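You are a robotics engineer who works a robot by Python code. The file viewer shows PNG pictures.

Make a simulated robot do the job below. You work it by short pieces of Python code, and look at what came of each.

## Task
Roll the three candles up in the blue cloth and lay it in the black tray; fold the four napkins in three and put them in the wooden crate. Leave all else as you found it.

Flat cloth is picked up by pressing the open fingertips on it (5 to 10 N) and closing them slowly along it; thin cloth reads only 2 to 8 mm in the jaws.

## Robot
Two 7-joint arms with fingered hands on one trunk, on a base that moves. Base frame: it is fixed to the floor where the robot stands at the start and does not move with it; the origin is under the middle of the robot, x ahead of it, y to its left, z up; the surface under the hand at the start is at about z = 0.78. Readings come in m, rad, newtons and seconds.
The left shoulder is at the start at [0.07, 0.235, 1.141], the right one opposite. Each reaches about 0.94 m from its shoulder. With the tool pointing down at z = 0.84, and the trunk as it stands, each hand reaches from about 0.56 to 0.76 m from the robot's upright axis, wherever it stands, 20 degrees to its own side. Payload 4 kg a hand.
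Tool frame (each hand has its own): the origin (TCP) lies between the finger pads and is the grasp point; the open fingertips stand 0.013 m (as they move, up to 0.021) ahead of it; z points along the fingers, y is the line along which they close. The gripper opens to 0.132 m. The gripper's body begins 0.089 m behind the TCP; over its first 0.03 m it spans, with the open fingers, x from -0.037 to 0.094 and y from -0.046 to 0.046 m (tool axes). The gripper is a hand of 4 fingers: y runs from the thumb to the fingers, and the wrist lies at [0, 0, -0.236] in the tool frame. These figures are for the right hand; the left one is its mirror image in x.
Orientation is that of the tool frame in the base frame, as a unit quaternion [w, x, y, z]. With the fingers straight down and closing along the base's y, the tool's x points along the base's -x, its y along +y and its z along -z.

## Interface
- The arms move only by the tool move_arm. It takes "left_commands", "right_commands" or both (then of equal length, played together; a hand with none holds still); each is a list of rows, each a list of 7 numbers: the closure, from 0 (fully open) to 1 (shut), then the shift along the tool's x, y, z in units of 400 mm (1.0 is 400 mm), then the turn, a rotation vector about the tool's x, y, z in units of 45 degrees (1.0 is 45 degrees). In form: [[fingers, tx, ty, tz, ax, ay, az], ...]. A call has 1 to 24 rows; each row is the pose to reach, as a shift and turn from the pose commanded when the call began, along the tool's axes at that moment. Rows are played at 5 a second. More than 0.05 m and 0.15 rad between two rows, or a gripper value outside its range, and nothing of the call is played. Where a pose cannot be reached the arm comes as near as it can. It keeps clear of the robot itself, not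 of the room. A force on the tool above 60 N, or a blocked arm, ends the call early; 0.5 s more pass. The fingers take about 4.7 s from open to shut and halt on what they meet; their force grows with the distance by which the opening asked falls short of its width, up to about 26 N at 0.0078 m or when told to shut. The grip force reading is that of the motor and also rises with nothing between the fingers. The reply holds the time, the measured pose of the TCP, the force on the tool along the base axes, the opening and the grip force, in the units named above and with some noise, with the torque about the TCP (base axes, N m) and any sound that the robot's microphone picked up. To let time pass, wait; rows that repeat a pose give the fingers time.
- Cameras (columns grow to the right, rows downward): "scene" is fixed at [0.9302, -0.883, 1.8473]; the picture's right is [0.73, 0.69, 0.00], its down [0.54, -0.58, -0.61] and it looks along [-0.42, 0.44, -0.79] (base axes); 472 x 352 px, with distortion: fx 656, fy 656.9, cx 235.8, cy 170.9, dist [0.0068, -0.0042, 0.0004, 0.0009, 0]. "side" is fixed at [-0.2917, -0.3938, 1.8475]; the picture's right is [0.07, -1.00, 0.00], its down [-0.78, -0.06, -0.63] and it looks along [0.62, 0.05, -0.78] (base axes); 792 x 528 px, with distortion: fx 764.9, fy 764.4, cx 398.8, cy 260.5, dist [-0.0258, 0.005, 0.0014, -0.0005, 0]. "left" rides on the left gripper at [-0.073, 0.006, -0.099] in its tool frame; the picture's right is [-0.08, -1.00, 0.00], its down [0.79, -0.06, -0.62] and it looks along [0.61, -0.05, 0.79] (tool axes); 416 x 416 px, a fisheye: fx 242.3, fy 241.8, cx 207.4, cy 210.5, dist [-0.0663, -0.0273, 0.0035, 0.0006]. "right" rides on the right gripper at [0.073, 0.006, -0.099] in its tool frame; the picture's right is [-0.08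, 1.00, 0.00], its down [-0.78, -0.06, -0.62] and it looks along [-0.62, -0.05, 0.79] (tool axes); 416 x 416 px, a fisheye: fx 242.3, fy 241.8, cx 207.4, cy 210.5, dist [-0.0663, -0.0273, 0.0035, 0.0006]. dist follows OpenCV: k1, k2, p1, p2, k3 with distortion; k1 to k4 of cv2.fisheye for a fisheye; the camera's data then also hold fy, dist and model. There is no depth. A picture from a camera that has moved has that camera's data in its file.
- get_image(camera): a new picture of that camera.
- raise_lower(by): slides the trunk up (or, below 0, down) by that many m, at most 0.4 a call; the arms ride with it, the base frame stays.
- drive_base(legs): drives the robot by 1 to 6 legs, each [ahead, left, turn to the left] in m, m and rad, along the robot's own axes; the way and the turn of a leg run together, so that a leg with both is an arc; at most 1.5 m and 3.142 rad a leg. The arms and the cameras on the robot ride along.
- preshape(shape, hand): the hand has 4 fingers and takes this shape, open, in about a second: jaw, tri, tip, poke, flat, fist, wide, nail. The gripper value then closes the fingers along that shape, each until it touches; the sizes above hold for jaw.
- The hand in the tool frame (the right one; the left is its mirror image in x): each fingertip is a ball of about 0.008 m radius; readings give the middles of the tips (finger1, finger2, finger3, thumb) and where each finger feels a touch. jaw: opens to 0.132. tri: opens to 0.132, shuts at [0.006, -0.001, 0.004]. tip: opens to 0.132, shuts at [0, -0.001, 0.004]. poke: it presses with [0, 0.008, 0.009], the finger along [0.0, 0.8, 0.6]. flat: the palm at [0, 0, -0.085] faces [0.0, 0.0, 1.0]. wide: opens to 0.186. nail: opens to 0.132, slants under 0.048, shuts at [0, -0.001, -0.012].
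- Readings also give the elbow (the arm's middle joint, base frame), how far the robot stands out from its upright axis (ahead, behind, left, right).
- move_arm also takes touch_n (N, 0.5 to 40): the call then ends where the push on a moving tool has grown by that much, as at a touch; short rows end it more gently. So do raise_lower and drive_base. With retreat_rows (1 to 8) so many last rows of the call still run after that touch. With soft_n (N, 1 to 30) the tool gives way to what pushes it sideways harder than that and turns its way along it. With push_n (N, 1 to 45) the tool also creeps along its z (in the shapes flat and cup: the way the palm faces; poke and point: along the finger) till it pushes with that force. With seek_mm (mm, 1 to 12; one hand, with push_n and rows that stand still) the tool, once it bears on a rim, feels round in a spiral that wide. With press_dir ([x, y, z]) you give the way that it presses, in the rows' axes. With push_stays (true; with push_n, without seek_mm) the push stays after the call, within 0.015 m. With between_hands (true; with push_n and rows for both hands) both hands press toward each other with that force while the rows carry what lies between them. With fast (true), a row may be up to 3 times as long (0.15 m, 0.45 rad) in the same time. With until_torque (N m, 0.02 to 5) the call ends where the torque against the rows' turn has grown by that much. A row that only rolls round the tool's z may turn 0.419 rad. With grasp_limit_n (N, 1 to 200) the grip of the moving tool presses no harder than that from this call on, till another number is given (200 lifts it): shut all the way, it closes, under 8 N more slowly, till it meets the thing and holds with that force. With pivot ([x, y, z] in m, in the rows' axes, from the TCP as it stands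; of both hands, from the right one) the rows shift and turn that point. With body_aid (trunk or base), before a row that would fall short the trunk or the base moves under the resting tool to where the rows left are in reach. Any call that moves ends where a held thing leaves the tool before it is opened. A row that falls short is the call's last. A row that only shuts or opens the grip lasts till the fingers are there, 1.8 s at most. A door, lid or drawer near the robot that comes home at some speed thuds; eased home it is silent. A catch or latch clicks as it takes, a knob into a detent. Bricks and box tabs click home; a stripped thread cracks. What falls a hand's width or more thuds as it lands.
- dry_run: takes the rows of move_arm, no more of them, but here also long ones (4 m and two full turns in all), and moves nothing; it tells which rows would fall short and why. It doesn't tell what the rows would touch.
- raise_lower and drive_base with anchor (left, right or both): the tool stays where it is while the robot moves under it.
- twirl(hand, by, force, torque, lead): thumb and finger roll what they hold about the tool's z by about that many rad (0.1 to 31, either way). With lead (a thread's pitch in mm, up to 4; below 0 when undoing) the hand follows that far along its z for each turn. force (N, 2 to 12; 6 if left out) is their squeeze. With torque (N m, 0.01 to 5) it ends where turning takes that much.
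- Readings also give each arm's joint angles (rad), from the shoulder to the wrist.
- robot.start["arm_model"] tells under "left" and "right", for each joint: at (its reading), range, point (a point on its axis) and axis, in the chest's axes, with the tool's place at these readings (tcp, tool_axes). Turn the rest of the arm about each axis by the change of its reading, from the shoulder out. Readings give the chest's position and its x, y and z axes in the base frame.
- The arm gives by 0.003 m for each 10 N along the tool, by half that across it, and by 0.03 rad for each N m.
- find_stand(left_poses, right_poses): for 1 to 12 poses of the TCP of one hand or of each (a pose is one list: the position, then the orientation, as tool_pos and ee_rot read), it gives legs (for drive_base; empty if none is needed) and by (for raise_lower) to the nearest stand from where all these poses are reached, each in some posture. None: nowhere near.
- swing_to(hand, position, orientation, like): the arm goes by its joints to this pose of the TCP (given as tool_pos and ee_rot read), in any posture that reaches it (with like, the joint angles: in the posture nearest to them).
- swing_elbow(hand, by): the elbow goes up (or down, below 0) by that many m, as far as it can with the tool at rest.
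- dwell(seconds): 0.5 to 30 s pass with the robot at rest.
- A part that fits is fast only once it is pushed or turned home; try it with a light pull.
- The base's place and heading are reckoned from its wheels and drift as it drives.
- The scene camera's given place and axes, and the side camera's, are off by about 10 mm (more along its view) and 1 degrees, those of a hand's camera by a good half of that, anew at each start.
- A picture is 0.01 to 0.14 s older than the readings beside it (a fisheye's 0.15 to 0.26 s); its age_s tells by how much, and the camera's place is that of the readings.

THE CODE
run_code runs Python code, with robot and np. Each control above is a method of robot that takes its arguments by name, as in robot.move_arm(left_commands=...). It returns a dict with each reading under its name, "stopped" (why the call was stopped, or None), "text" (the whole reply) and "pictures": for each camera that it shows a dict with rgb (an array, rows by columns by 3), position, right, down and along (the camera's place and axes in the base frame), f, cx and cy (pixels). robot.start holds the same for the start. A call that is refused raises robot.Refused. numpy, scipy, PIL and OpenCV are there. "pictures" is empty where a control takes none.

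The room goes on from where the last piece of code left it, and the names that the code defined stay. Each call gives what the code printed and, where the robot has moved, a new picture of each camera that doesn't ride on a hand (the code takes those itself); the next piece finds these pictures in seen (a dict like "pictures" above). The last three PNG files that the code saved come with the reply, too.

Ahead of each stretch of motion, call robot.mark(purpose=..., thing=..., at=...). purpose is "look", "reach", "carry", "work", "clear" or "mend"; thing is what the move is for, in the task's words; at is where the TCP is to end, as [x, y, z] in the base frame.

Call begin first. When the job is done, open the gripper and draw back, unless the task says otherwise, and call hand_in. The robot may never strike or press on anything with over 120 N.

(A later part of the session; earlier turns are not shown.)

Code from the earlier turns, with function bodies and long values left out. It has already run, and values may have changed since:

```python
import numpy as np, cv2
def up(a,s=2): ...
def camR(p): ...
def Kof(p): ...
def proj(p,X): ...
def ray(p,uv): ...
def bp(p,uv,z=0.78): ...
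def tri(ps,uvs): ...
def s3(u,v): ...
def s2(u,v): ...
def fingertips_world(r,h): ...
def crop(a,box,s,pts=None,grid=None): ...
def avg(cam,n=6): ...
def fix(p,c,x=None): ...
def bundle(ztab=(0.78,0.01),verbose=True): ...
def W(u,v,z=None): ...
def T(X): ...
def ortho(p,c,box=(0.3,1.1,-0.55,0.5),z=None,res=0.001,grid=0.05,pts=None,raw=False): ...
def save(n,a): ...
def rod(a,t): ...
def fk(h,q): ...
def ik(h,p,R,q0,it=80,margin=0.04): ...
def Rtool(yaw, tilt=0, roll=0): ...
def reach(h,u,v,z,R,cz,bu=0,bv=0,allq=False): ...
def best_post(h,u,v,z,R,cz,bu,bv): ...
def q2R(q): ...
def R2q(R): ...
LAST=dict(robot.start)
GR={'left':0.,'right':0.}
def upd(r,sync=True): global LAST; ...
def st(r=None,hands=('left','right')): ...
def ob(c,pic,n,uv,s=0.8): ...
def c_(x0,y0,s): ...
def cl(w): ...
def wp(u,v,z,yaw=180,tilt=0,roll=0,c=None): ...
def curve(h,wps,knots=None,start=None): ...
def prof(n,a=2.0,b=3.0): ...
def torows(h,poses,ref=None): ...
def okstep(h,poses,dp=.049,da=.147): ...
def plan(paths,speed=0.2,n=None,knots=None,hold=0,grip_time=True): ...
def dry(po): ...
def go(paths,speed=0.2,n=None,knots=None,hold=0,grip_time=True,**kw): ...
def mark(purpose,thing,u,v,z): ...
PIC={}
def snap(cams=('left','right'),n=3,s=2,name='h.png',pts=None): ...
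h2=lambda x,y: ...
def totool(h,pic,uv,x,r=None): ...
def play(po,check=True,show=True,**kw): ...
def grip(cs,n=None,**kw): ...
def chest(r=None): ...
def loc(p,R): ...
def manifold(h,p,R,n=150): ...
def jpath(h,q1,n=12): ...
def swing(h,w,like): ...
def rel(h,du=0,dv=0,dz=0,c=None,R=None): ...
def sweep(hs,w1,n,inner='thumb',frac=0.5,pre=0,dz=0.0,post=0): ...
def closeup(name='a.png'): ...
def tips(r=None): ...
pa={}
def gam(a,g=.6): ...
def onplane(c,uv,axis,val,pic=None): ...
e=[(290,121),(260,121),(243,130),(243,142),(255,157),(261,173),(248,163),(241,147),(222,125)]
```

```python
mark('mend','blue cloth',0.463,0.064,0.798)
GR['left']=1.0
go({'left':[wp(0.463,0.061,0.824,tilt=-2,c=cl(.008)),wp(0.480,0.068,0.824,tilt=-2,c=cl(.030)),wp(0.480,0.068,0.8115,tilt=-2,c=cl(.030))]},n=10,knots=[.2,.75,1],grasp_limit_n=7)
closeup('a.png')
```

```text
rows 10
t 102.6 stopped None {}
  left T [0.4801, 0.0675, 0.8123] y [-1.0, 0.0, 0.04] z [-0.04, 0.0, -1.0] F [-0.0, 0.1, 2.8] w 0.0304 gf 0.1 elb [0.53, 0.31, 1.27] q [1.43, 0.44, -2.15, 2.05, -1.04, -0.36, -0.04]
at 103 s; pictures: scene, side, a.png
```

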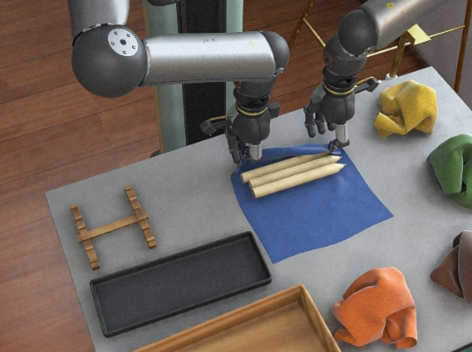

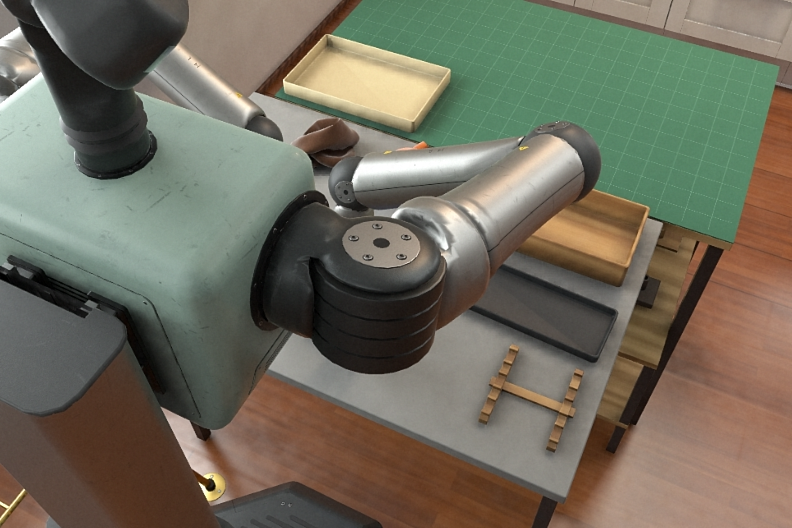

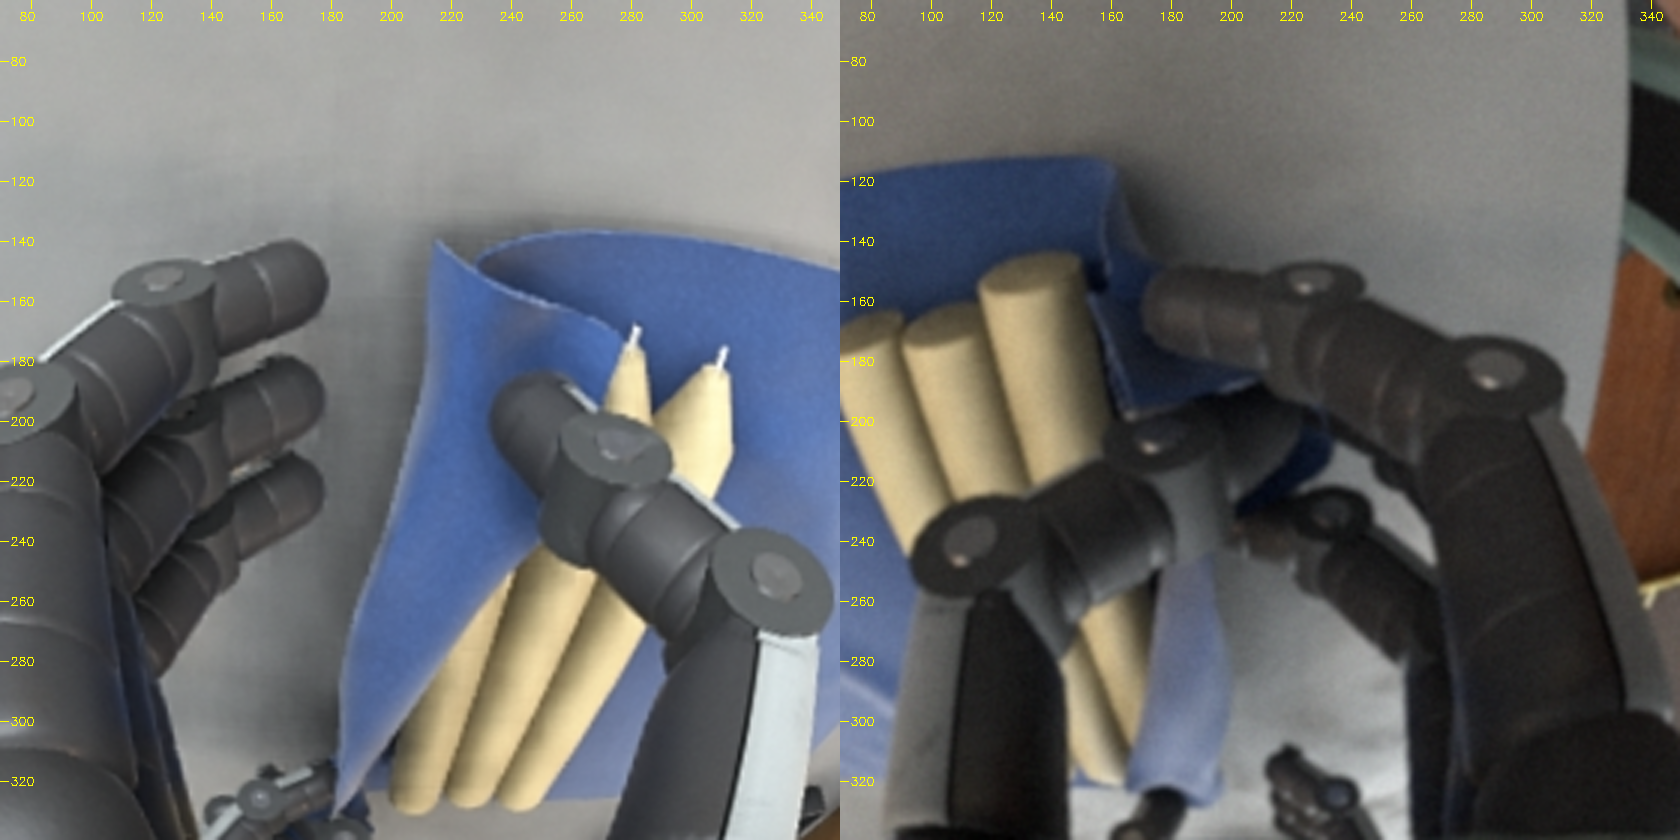

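```python
PIC['scene']=avg('scene',10); save('c.png',gam(crop(PIC['scene']['rgb'],(220,115,360,200),10,grid=10),.7))
snap(n=6,name=None)
save('a.png',np.hstack([gam(crop(PIC['left']['rgb'],(150,110,330,350),4,grid=20)),gam(crop(PIC['right']['rgb'],(110,110,290,350),4,grid=20),.5)]))
for z in(.79,.80,.81): print(z,onplane('left',[(215,140),(211,180),(199,230),(185,290),(278,172),(231,148)],'z',z).round(3)[:,:2].tolist())
for z in(.79,.80,.81): print(z,onplane('right',[(195,255),(200,300),(197,325),(168,322),(176,255)],'z',z).round(3)[:,:2].tolist())
tips()
```

```text
0.79 [[0.482, 0.094], [0.482, 0.067], [0.478, 0.024], [0.469, -0.058], [0.523, 0.078], [0.492, 0.09]]
0.8 [[0.482, 0.097], [0.482, 0.073], [0.478, 0.034], [0.47, -0.042], [0.519, 0.083], [0.491, 0.094]]
0.81 [[0.482, 0.101], [0.482, 0.079], [0.478, 0.043], [0.47, -0.026], [0.516, 0.088], [0.49, 0.098]]
0.79 [[0.475, -0.033], [0.479, 0.038], [0.491, 0.101], [0.525, 0.087], [0.49, -0.035]]
0.8 [[0.474, -0.044], [0.478, 0.022], [0.488, 0.08], [0.52, 0.067], [0.488, -0.046]]
0.81 [[0.473, -0.055], [0.476, 0.006], [0.486, 0.059], [0.515, 0.047], [0.486, -0.057]]
   tips left [[0.457, 0.8077], [0.4569, 0.8081], [0.4564, 0.8085], [0.5041, 0.8091]]
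   tips right [[0.4682, 0.8135], [0.4477, 0.8073], [0.4664, 0.8123], [0.4612, 0.8144]]
at 103 s; pictures: c.png, a.png
```

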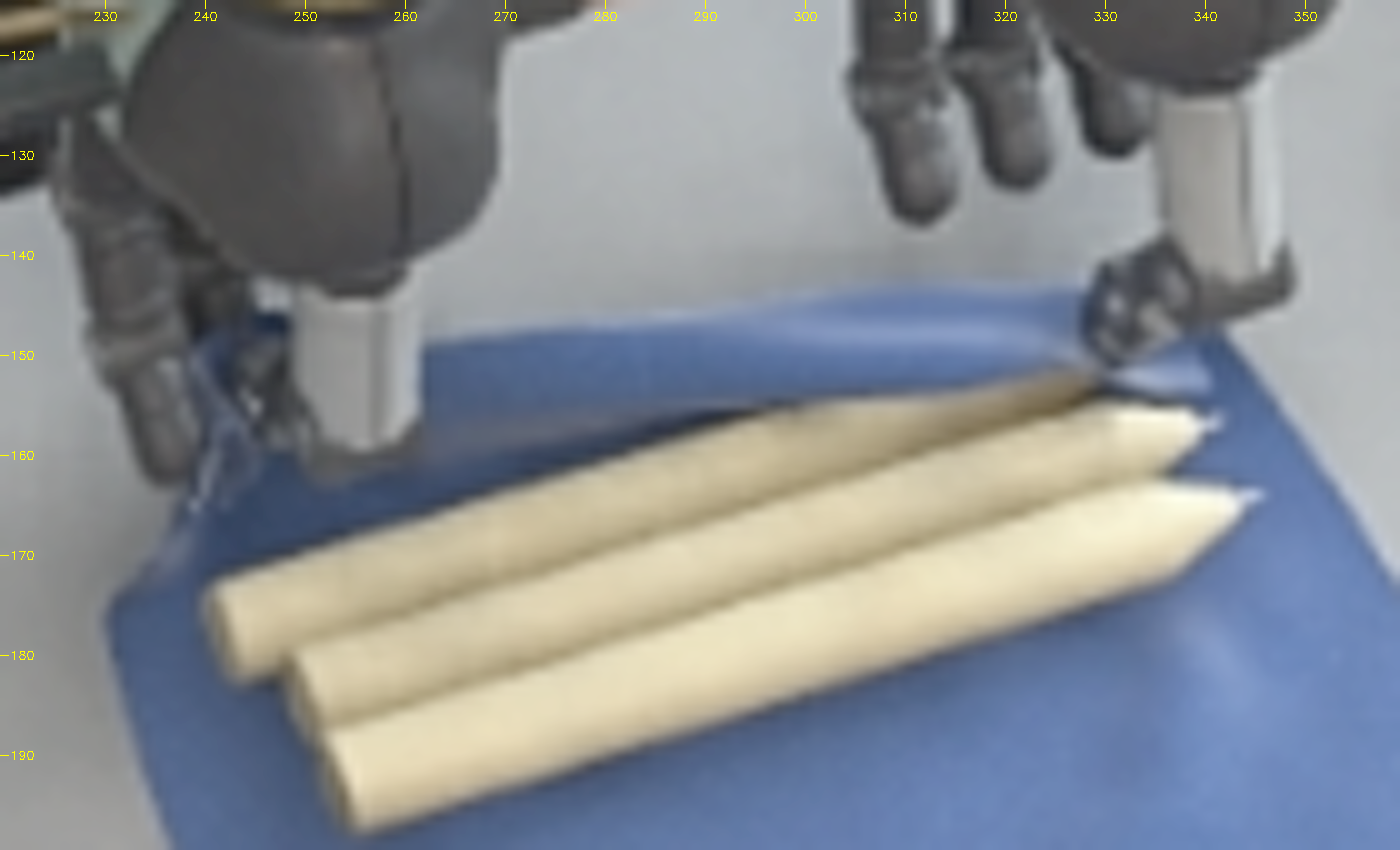

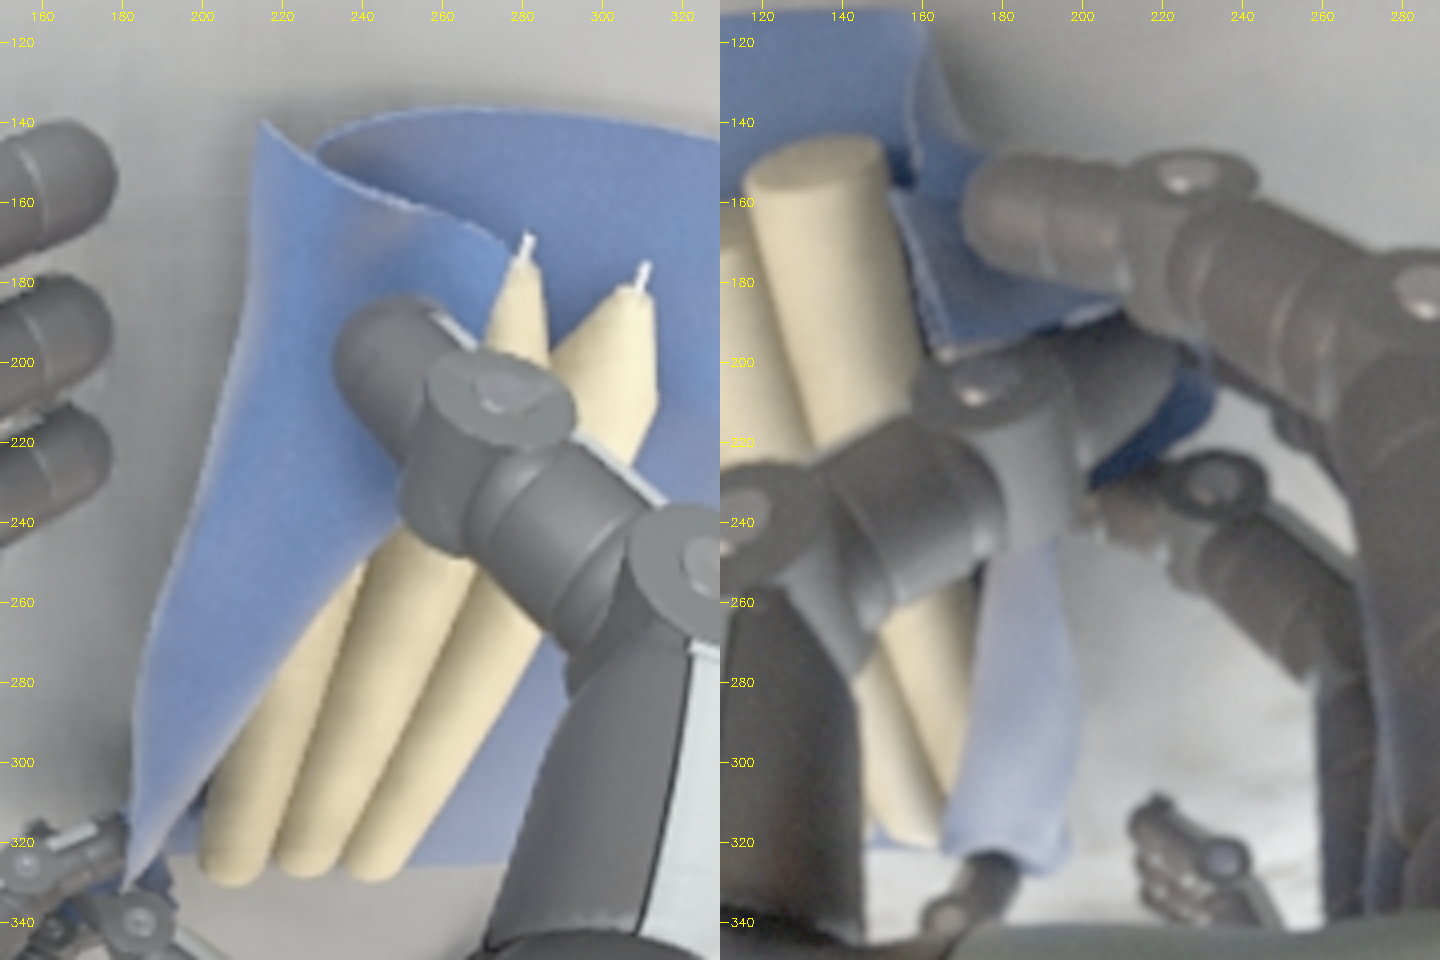

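```python
def ft2wp(F,Tm,v,yaw=180):
    # F, Tm: (u,z) of finger tip centre and thumb centre, hand with fingers on the near side
    F=np.array(F);Tm=np.array(Tm); d=Tm-F; D=np.linalg.norm(d); Dy=np.sqrt(D*D-.002**2)
    tilt=np.degrees(np.arctan2(d[1],d[0])-np.arcsin(.002/D)); w=Dy-.018
    R=Rtool(yaw,tilt); p=W(F[0],v,F[1])-R@np.array([0,w/2+.008,.005])
    return (p,R,cl(max(w,0))),round(tilt,1),round(w,4)
seq=[((.462,.7915),(.504,.8095)),((.475,.7905),(.504,.8097)),((.479,.801),(.503,.812)),((.484,.811),(.5015,.815))]
ws=[ft2wp(F,Tm,.0675) for F,Tm in seq]; print([w[1:] for w in ws])
po=plan({'left':[w[0] for w in ws[:2]]},n=9,knots=[.6,1]); print(dry(po))
play(po); tips(); closeup()
```

```text
[(np.float64(20.7), np.float64(0.0277)), (np.float64(30.2), np.float64(0.0167)), (np.float64(20.3), np.float64(0.0083)), (np.float64(6.5), np.float64(-0.0002))]
True
rows 9
t 105.8 stopped None {}
  left T [0.4871, 0.067, 0.8032] y [-0.86, -0.0, -0.5] z [0.5, -0.0, -0.86] F [-0.7, 0.3, -0.7] w 0.0161 gf 2.9 elb [0.53, 0.25, 1.19] q [1.22, 0.26, -2.26, 2.14, -1.38, -1.19, 0.52]
   tips left [[0.4763, 0.793], [0.4771, 0.7927], [0.476, 0.7929], [0.4981, 0.8073]]
   tips right [[0.47, 0.8134], [0.4466, 0.8072], [0.4676, 0.8132], [0.4604, 0.8135]]
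at 106 s; pictures: scene, side, a.png
```

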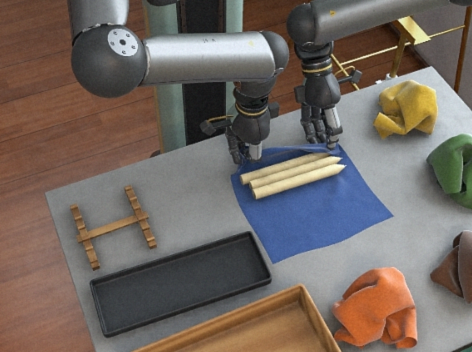

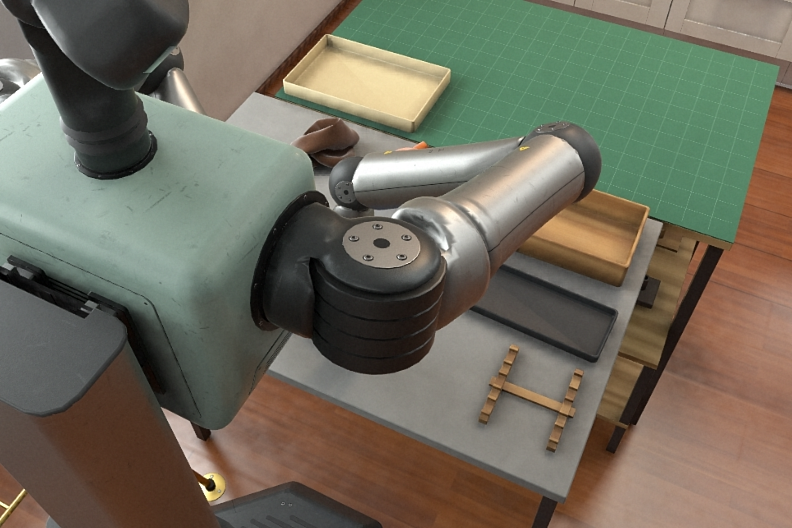

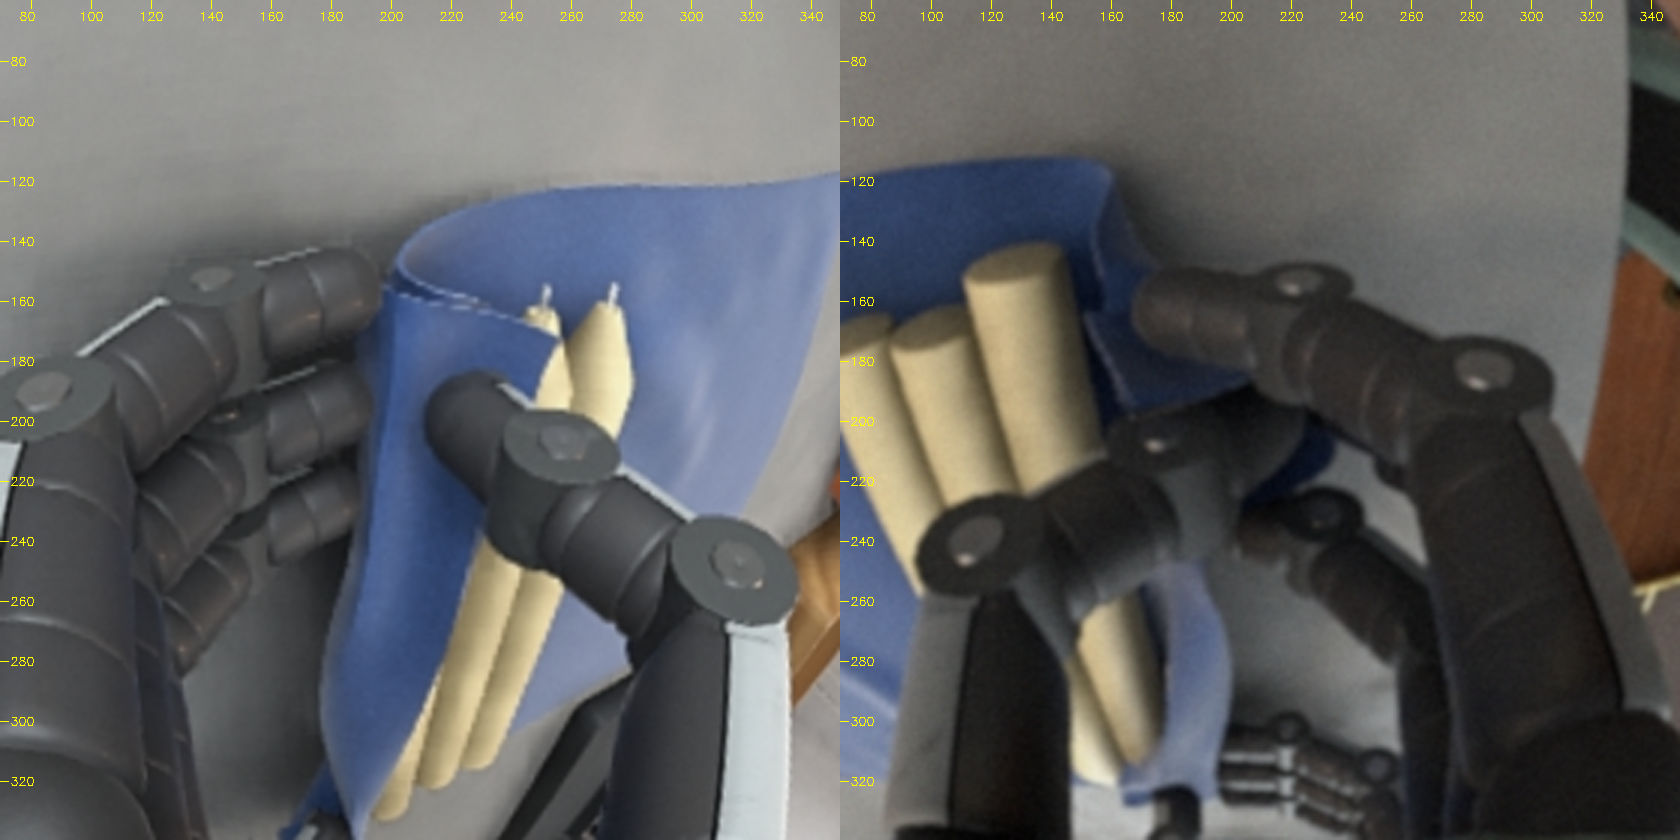

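```python
seq=[((.482,.799),(.502,.8085)),((.4865,.8075),(.5035,.8125))]
ws=[ft2wp(F,Tm,.0675) for F,Tm in seq]; print([w[1:] for w in ws])
go({'left':[w[0] for w in ws]},n=8,hold=3,grasp_limit_n=7); tips(); print(LAST['left_fingertips']); closeup()
```

```text
[(np.float64(20.2), np.float64(0.0041)), (np.float64(9.9), np.float64(-0.0004))]
rows 11
t 108.6 stopped None {}
  left T [0.493, 0.0671, 0.8145] y [-0.98, 0.0, -0.17] z [0.17, 0.0, -0.98] F [-0.3, 0.6, -0.5] w 0.004 gf 6.8 elb [0.53, 0.31, 1.25] q [1.38, 0.44, -2.15, 2.12, -1.08, -0.66, 0.04]
   tips left [[0.487, 0.8094], [0.4827, 0.8081], [0.4866, 0.8087], [0.5012, 0.8141]]
   tips right [[0.47, 0.8134], [0.4466, 0.8072], [0.4675, 0.8131], [0.4603, 0.8135]]
[[-0.0225, 0.0068, 0.004], [0.0, 0.0112, 0.0045], [0.0232, 0.0072, 0.0046], [-0.0002, -0.008, 0.0018]]
at 109 s; pictures: scene, side, a.png
```

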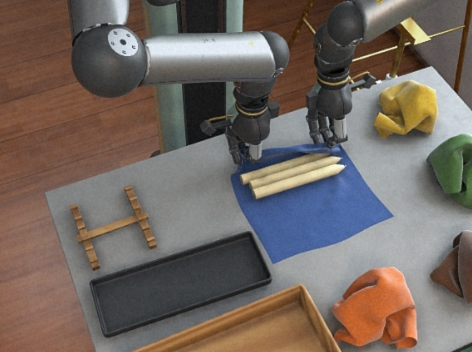

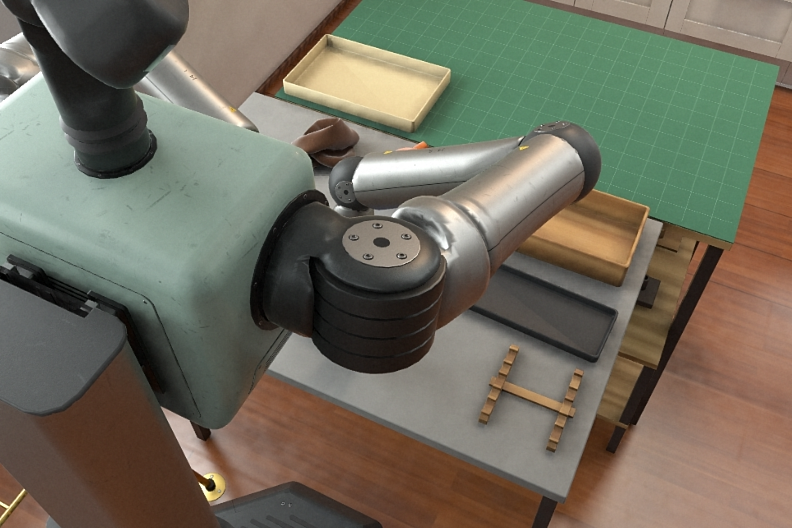

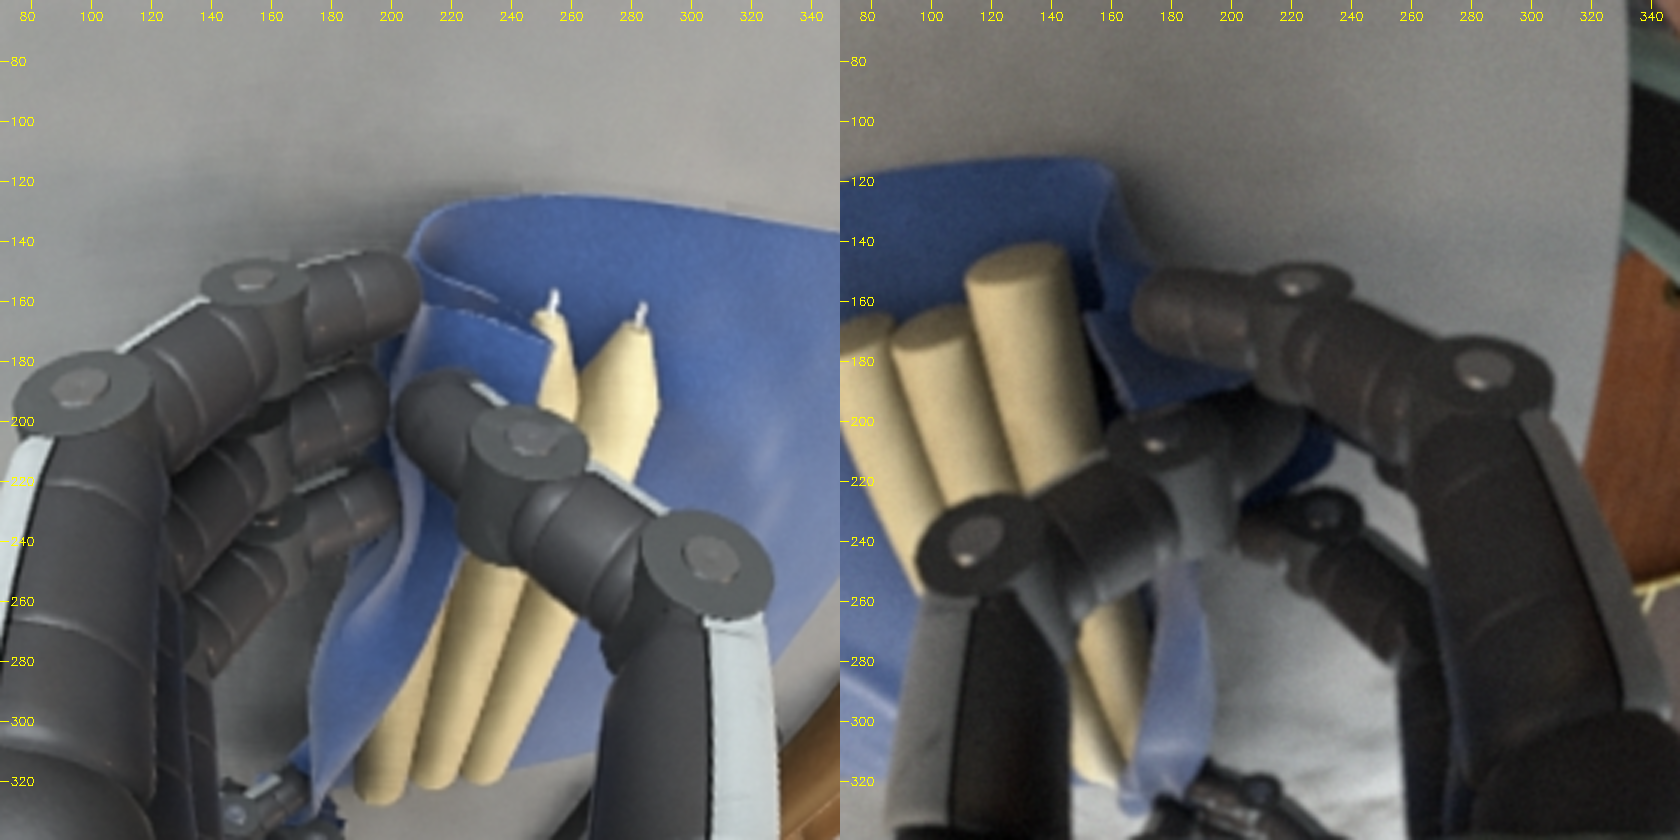

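```python
mark('work','blue cloth',0.531,-0.102,0.823)
pa={'right':[wp(0.484,-0.103,0.825,tilt=-7),wp(0.506,-0.103,0.826,tilt=-11)],
    'left':[wp(0.510,0.069,0.827,tilt=2),wp(0.538,0.071,0.827,tilt=-7)]}
go(pa,n=8,knots=[.5,1])
closeup()
PIC['scene']=avg('scene',4); save('c.png',crop(PIC['scene']['rgb'],(200,100,410,280),5,grid=20))
```

```text
rows 8
t 111.1 stopped None {}
  right T [0.5057, -0.1028, 0.8263] y [-0.98, -0.0, 0.19] z [-0.19, -0.0, -0.98] F [-0.3, 0.7, 0.0] w 0.0 gf 26.4 elb [0.54, -0.36, 1.25] q [1.36, 0.3, -1.96, 1.79, -1.19, -0.1, -0.1]
  left T [0.5381, 0.0705, 0.8276] y [-0.99, 0.0, 0.12] z [-0.12, -0.0, -0.99] F [-0.8, -0.7, -0.3] w 0.0006 gf 7.3 elb [0.53, 0.32, 1.28] q [1.44, 0.46, -2.05, 1.85, -1.11, -0.14, -0.21]
at 111 s; pictures: scene, side, a.png, c.png
```

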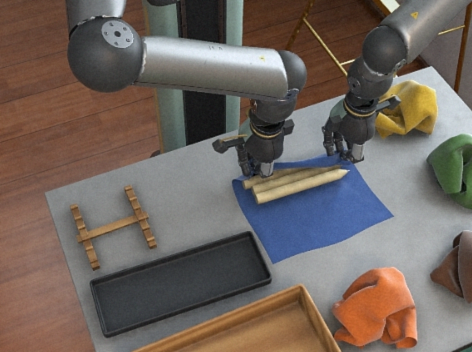

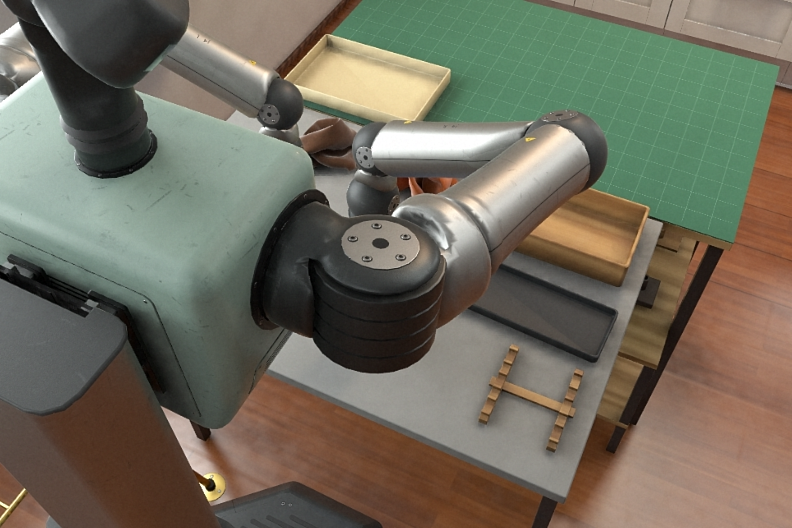

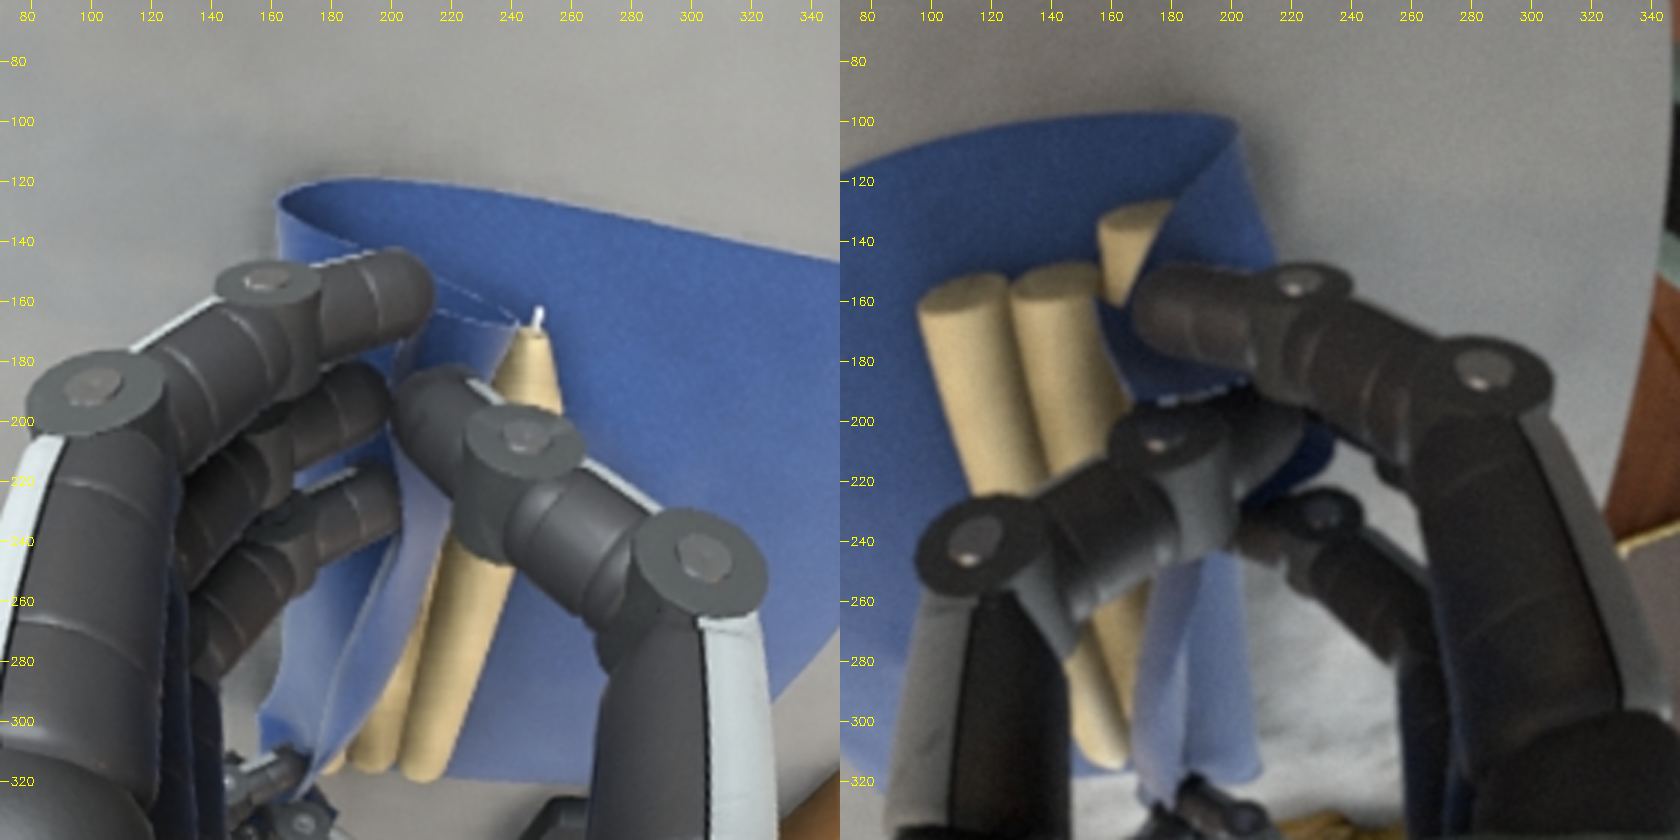

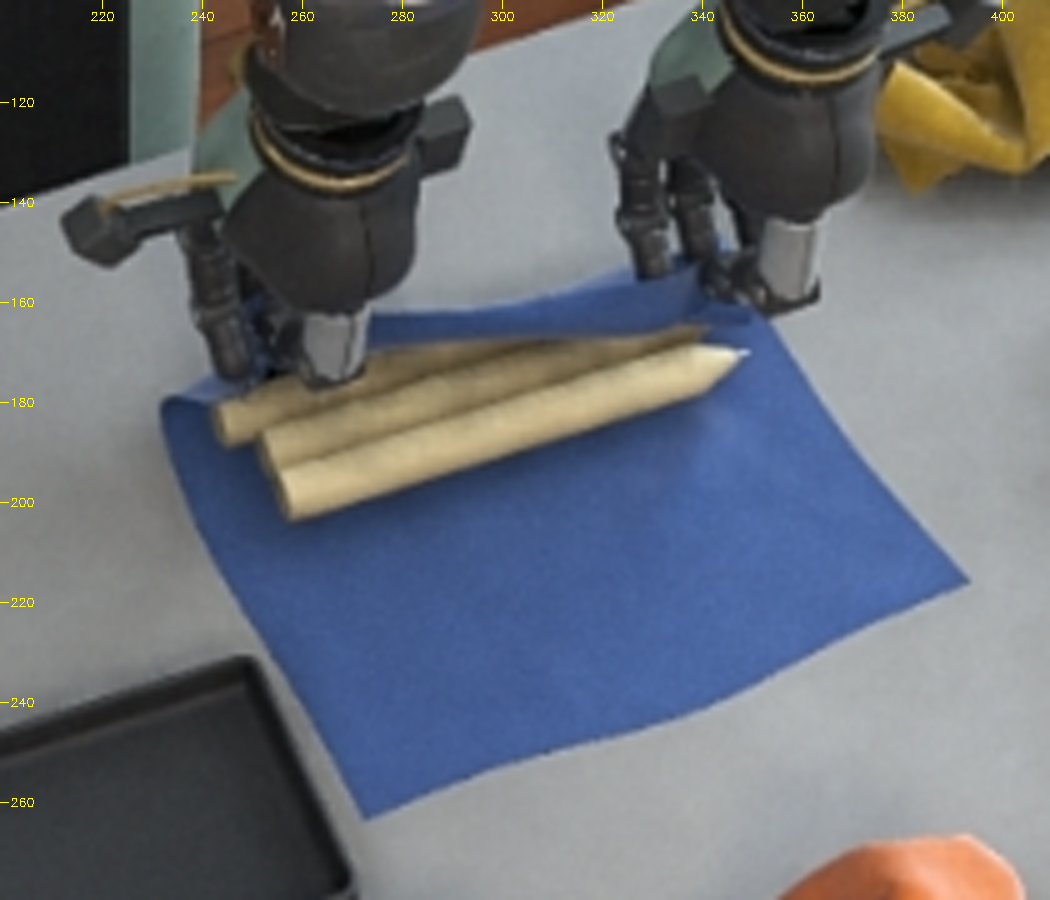

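```python
print('tip front',onplane('left',[(248,168)],'z',.792).round(4))
print('butts',onplane('right',[(168,133),(141,156),(110,159)],'z',.792).round(4))
sc=fix(PIC['scene'],'scene'); print('scene butts',T(bp(sc,[(244,184),(253.5,190.5),(256,199),(346.5,170.5)],.792)).round(4))
print('far corners',T(bp(sc,[(272,263.5),(393.5,215.5)],.781)).round(4))
for z in(.79,.81,.82): print(z,onplane('left',[(163,127),(242,167),(210,163)],'z',z).round(3)[:,:2].tolist(),onplane('right',[(202,101),(156,160),(166,192)],'z',z).round(3)[:,:2].tolist())
X,e=tri([fix(PIC['left'],'left'),sc],[(242,167),(349,163.5)]); print('crease end',T(X).round(4),e)
snap(n=6,name=None)
save('a.png',np.hstack([gam(crop(PIC['left']['rgb'],(140,100,290,340),5,grid=20)),gam(crop(PIC['right']['rgb'],(100,90,250,330),5,grid=20),.5)]))
tips()
```

```text
tip front [[0.5608 0.0746 0.792 ]]
butts [[ 0.5183 -0.1314  0.792 ]
 [ 0.5377 -0.1196  0.792 ]
 [ 0.5582 -0.1224  0.792 ]]
scene butts [[ 0.5111 -0.1313  0.792 ]
 [ 0.5327 -0.1203  0.792 ]
 [ 0.5531 -0.1241  0.792 ]
 [ 0.5598  0.0734  0.792 ]]
far corners [[ 0.6888 -0.1526  0.781 ]
 [ 0.6845  0.1101  0.781 ]]
0.79 [[0.503, 0.096], [0.557, 0.074], [0.536, 0.073]] [[0.495, -0.148], [0.529, -0.114], [0.527, -0.088]]
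0.81 [[0.509, 0.103], [0.555, 0.084], [0.537, 0.083]] [[0.498, -0.152], [0.527, -0.123], [0.525, -0.1]]
0.82 [[0.512, 0.106], [0.554, 0.089], [0.538, 0.089]] [[0.5, -0.154], [0.527, -0.127], [0.525, -0.107]]
crease end [0.555  0.0806 0.8049] [0.0009, 0.0009]
   tips left [[0.5332, 0.8244], [0.5267, 0.8231], [0.532, 0.8237], [0.5438, 0.8249]]
   tips right [[0.5137, 0.8258], [0.488, 0.8213], [0.5109, 0.8261], [0.504, 0.8273]]
at 111 s; pictures: a.png
```

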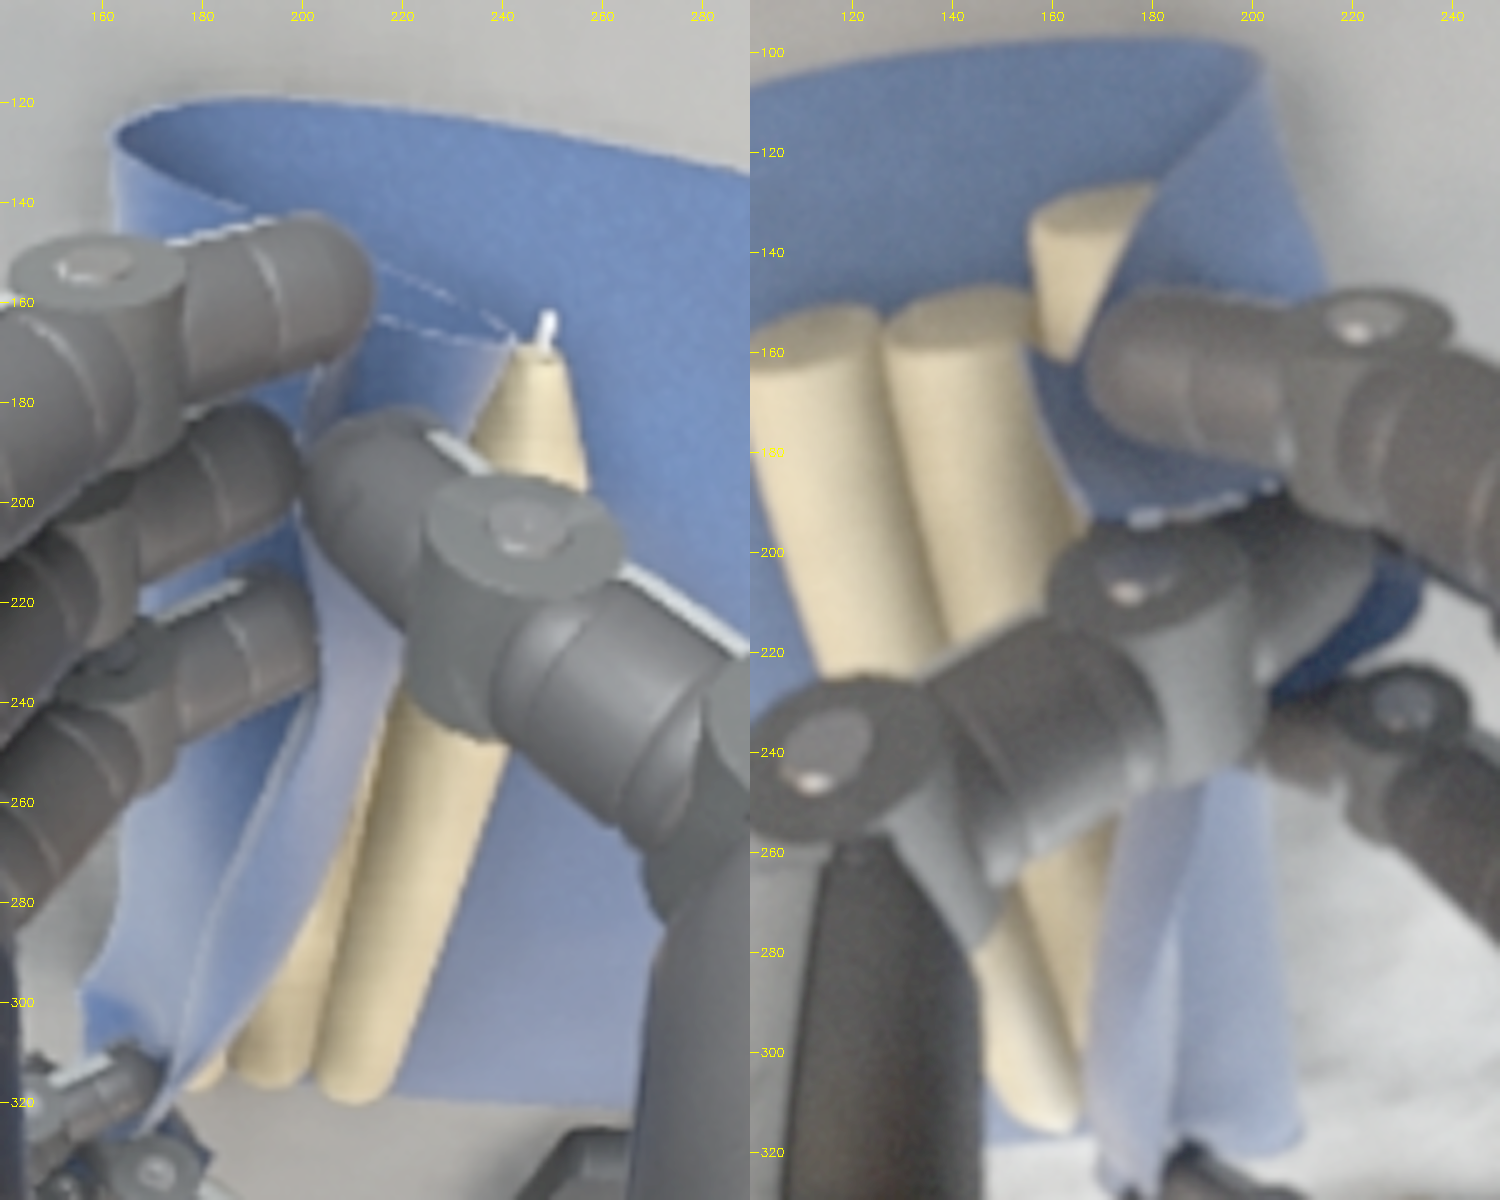

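```python
pa={'right':[wp(0.520,-0.106,0.827,tilt=-14),wp(0.536,-0.109,0.825,tilt=-17)],
    'left':[wp(0.561,0.073,0.833,tilt=-12),wp(0.586,0.075,0.822,tilt=-17)]}
go(pa,n=8,knots=[.5,1])
closeup()
PIC['scene']=avg('scene',4); save('c.png',crop(PIC['scene']['rgb'],(200,100,410,280),5,grid=20))
```

```text
rows 8
t 113.1 stopped None {}
  right T [0.537, -0.1069, 0.8256] y [-0.96, -0.0, 0.29] z [-0.29, 0.0, -0.96] F [0.4, 5.1, -0.4] w 0.0 gf 26.1 elb [0.55, -0.35, 1.25] q [1.37, 0.28, -1.95, 1.6, -1.22, 0.08, -0.25]
  left T [0.5866, 0.0727, 0.8227] y [-0.96, 0.01, 0.29] z [-0.29, -0.01, -0.96] F [-1.7, -5.2, 0.3] w 0.0009 gf 7.3 elb [0.54, 0.28, 1.27] q [1.46, 0.35, -2.06, 1.5, -1.14, 0.19, -0.43]
at 113 s; pictures: scene, side, a.png, c.png
```

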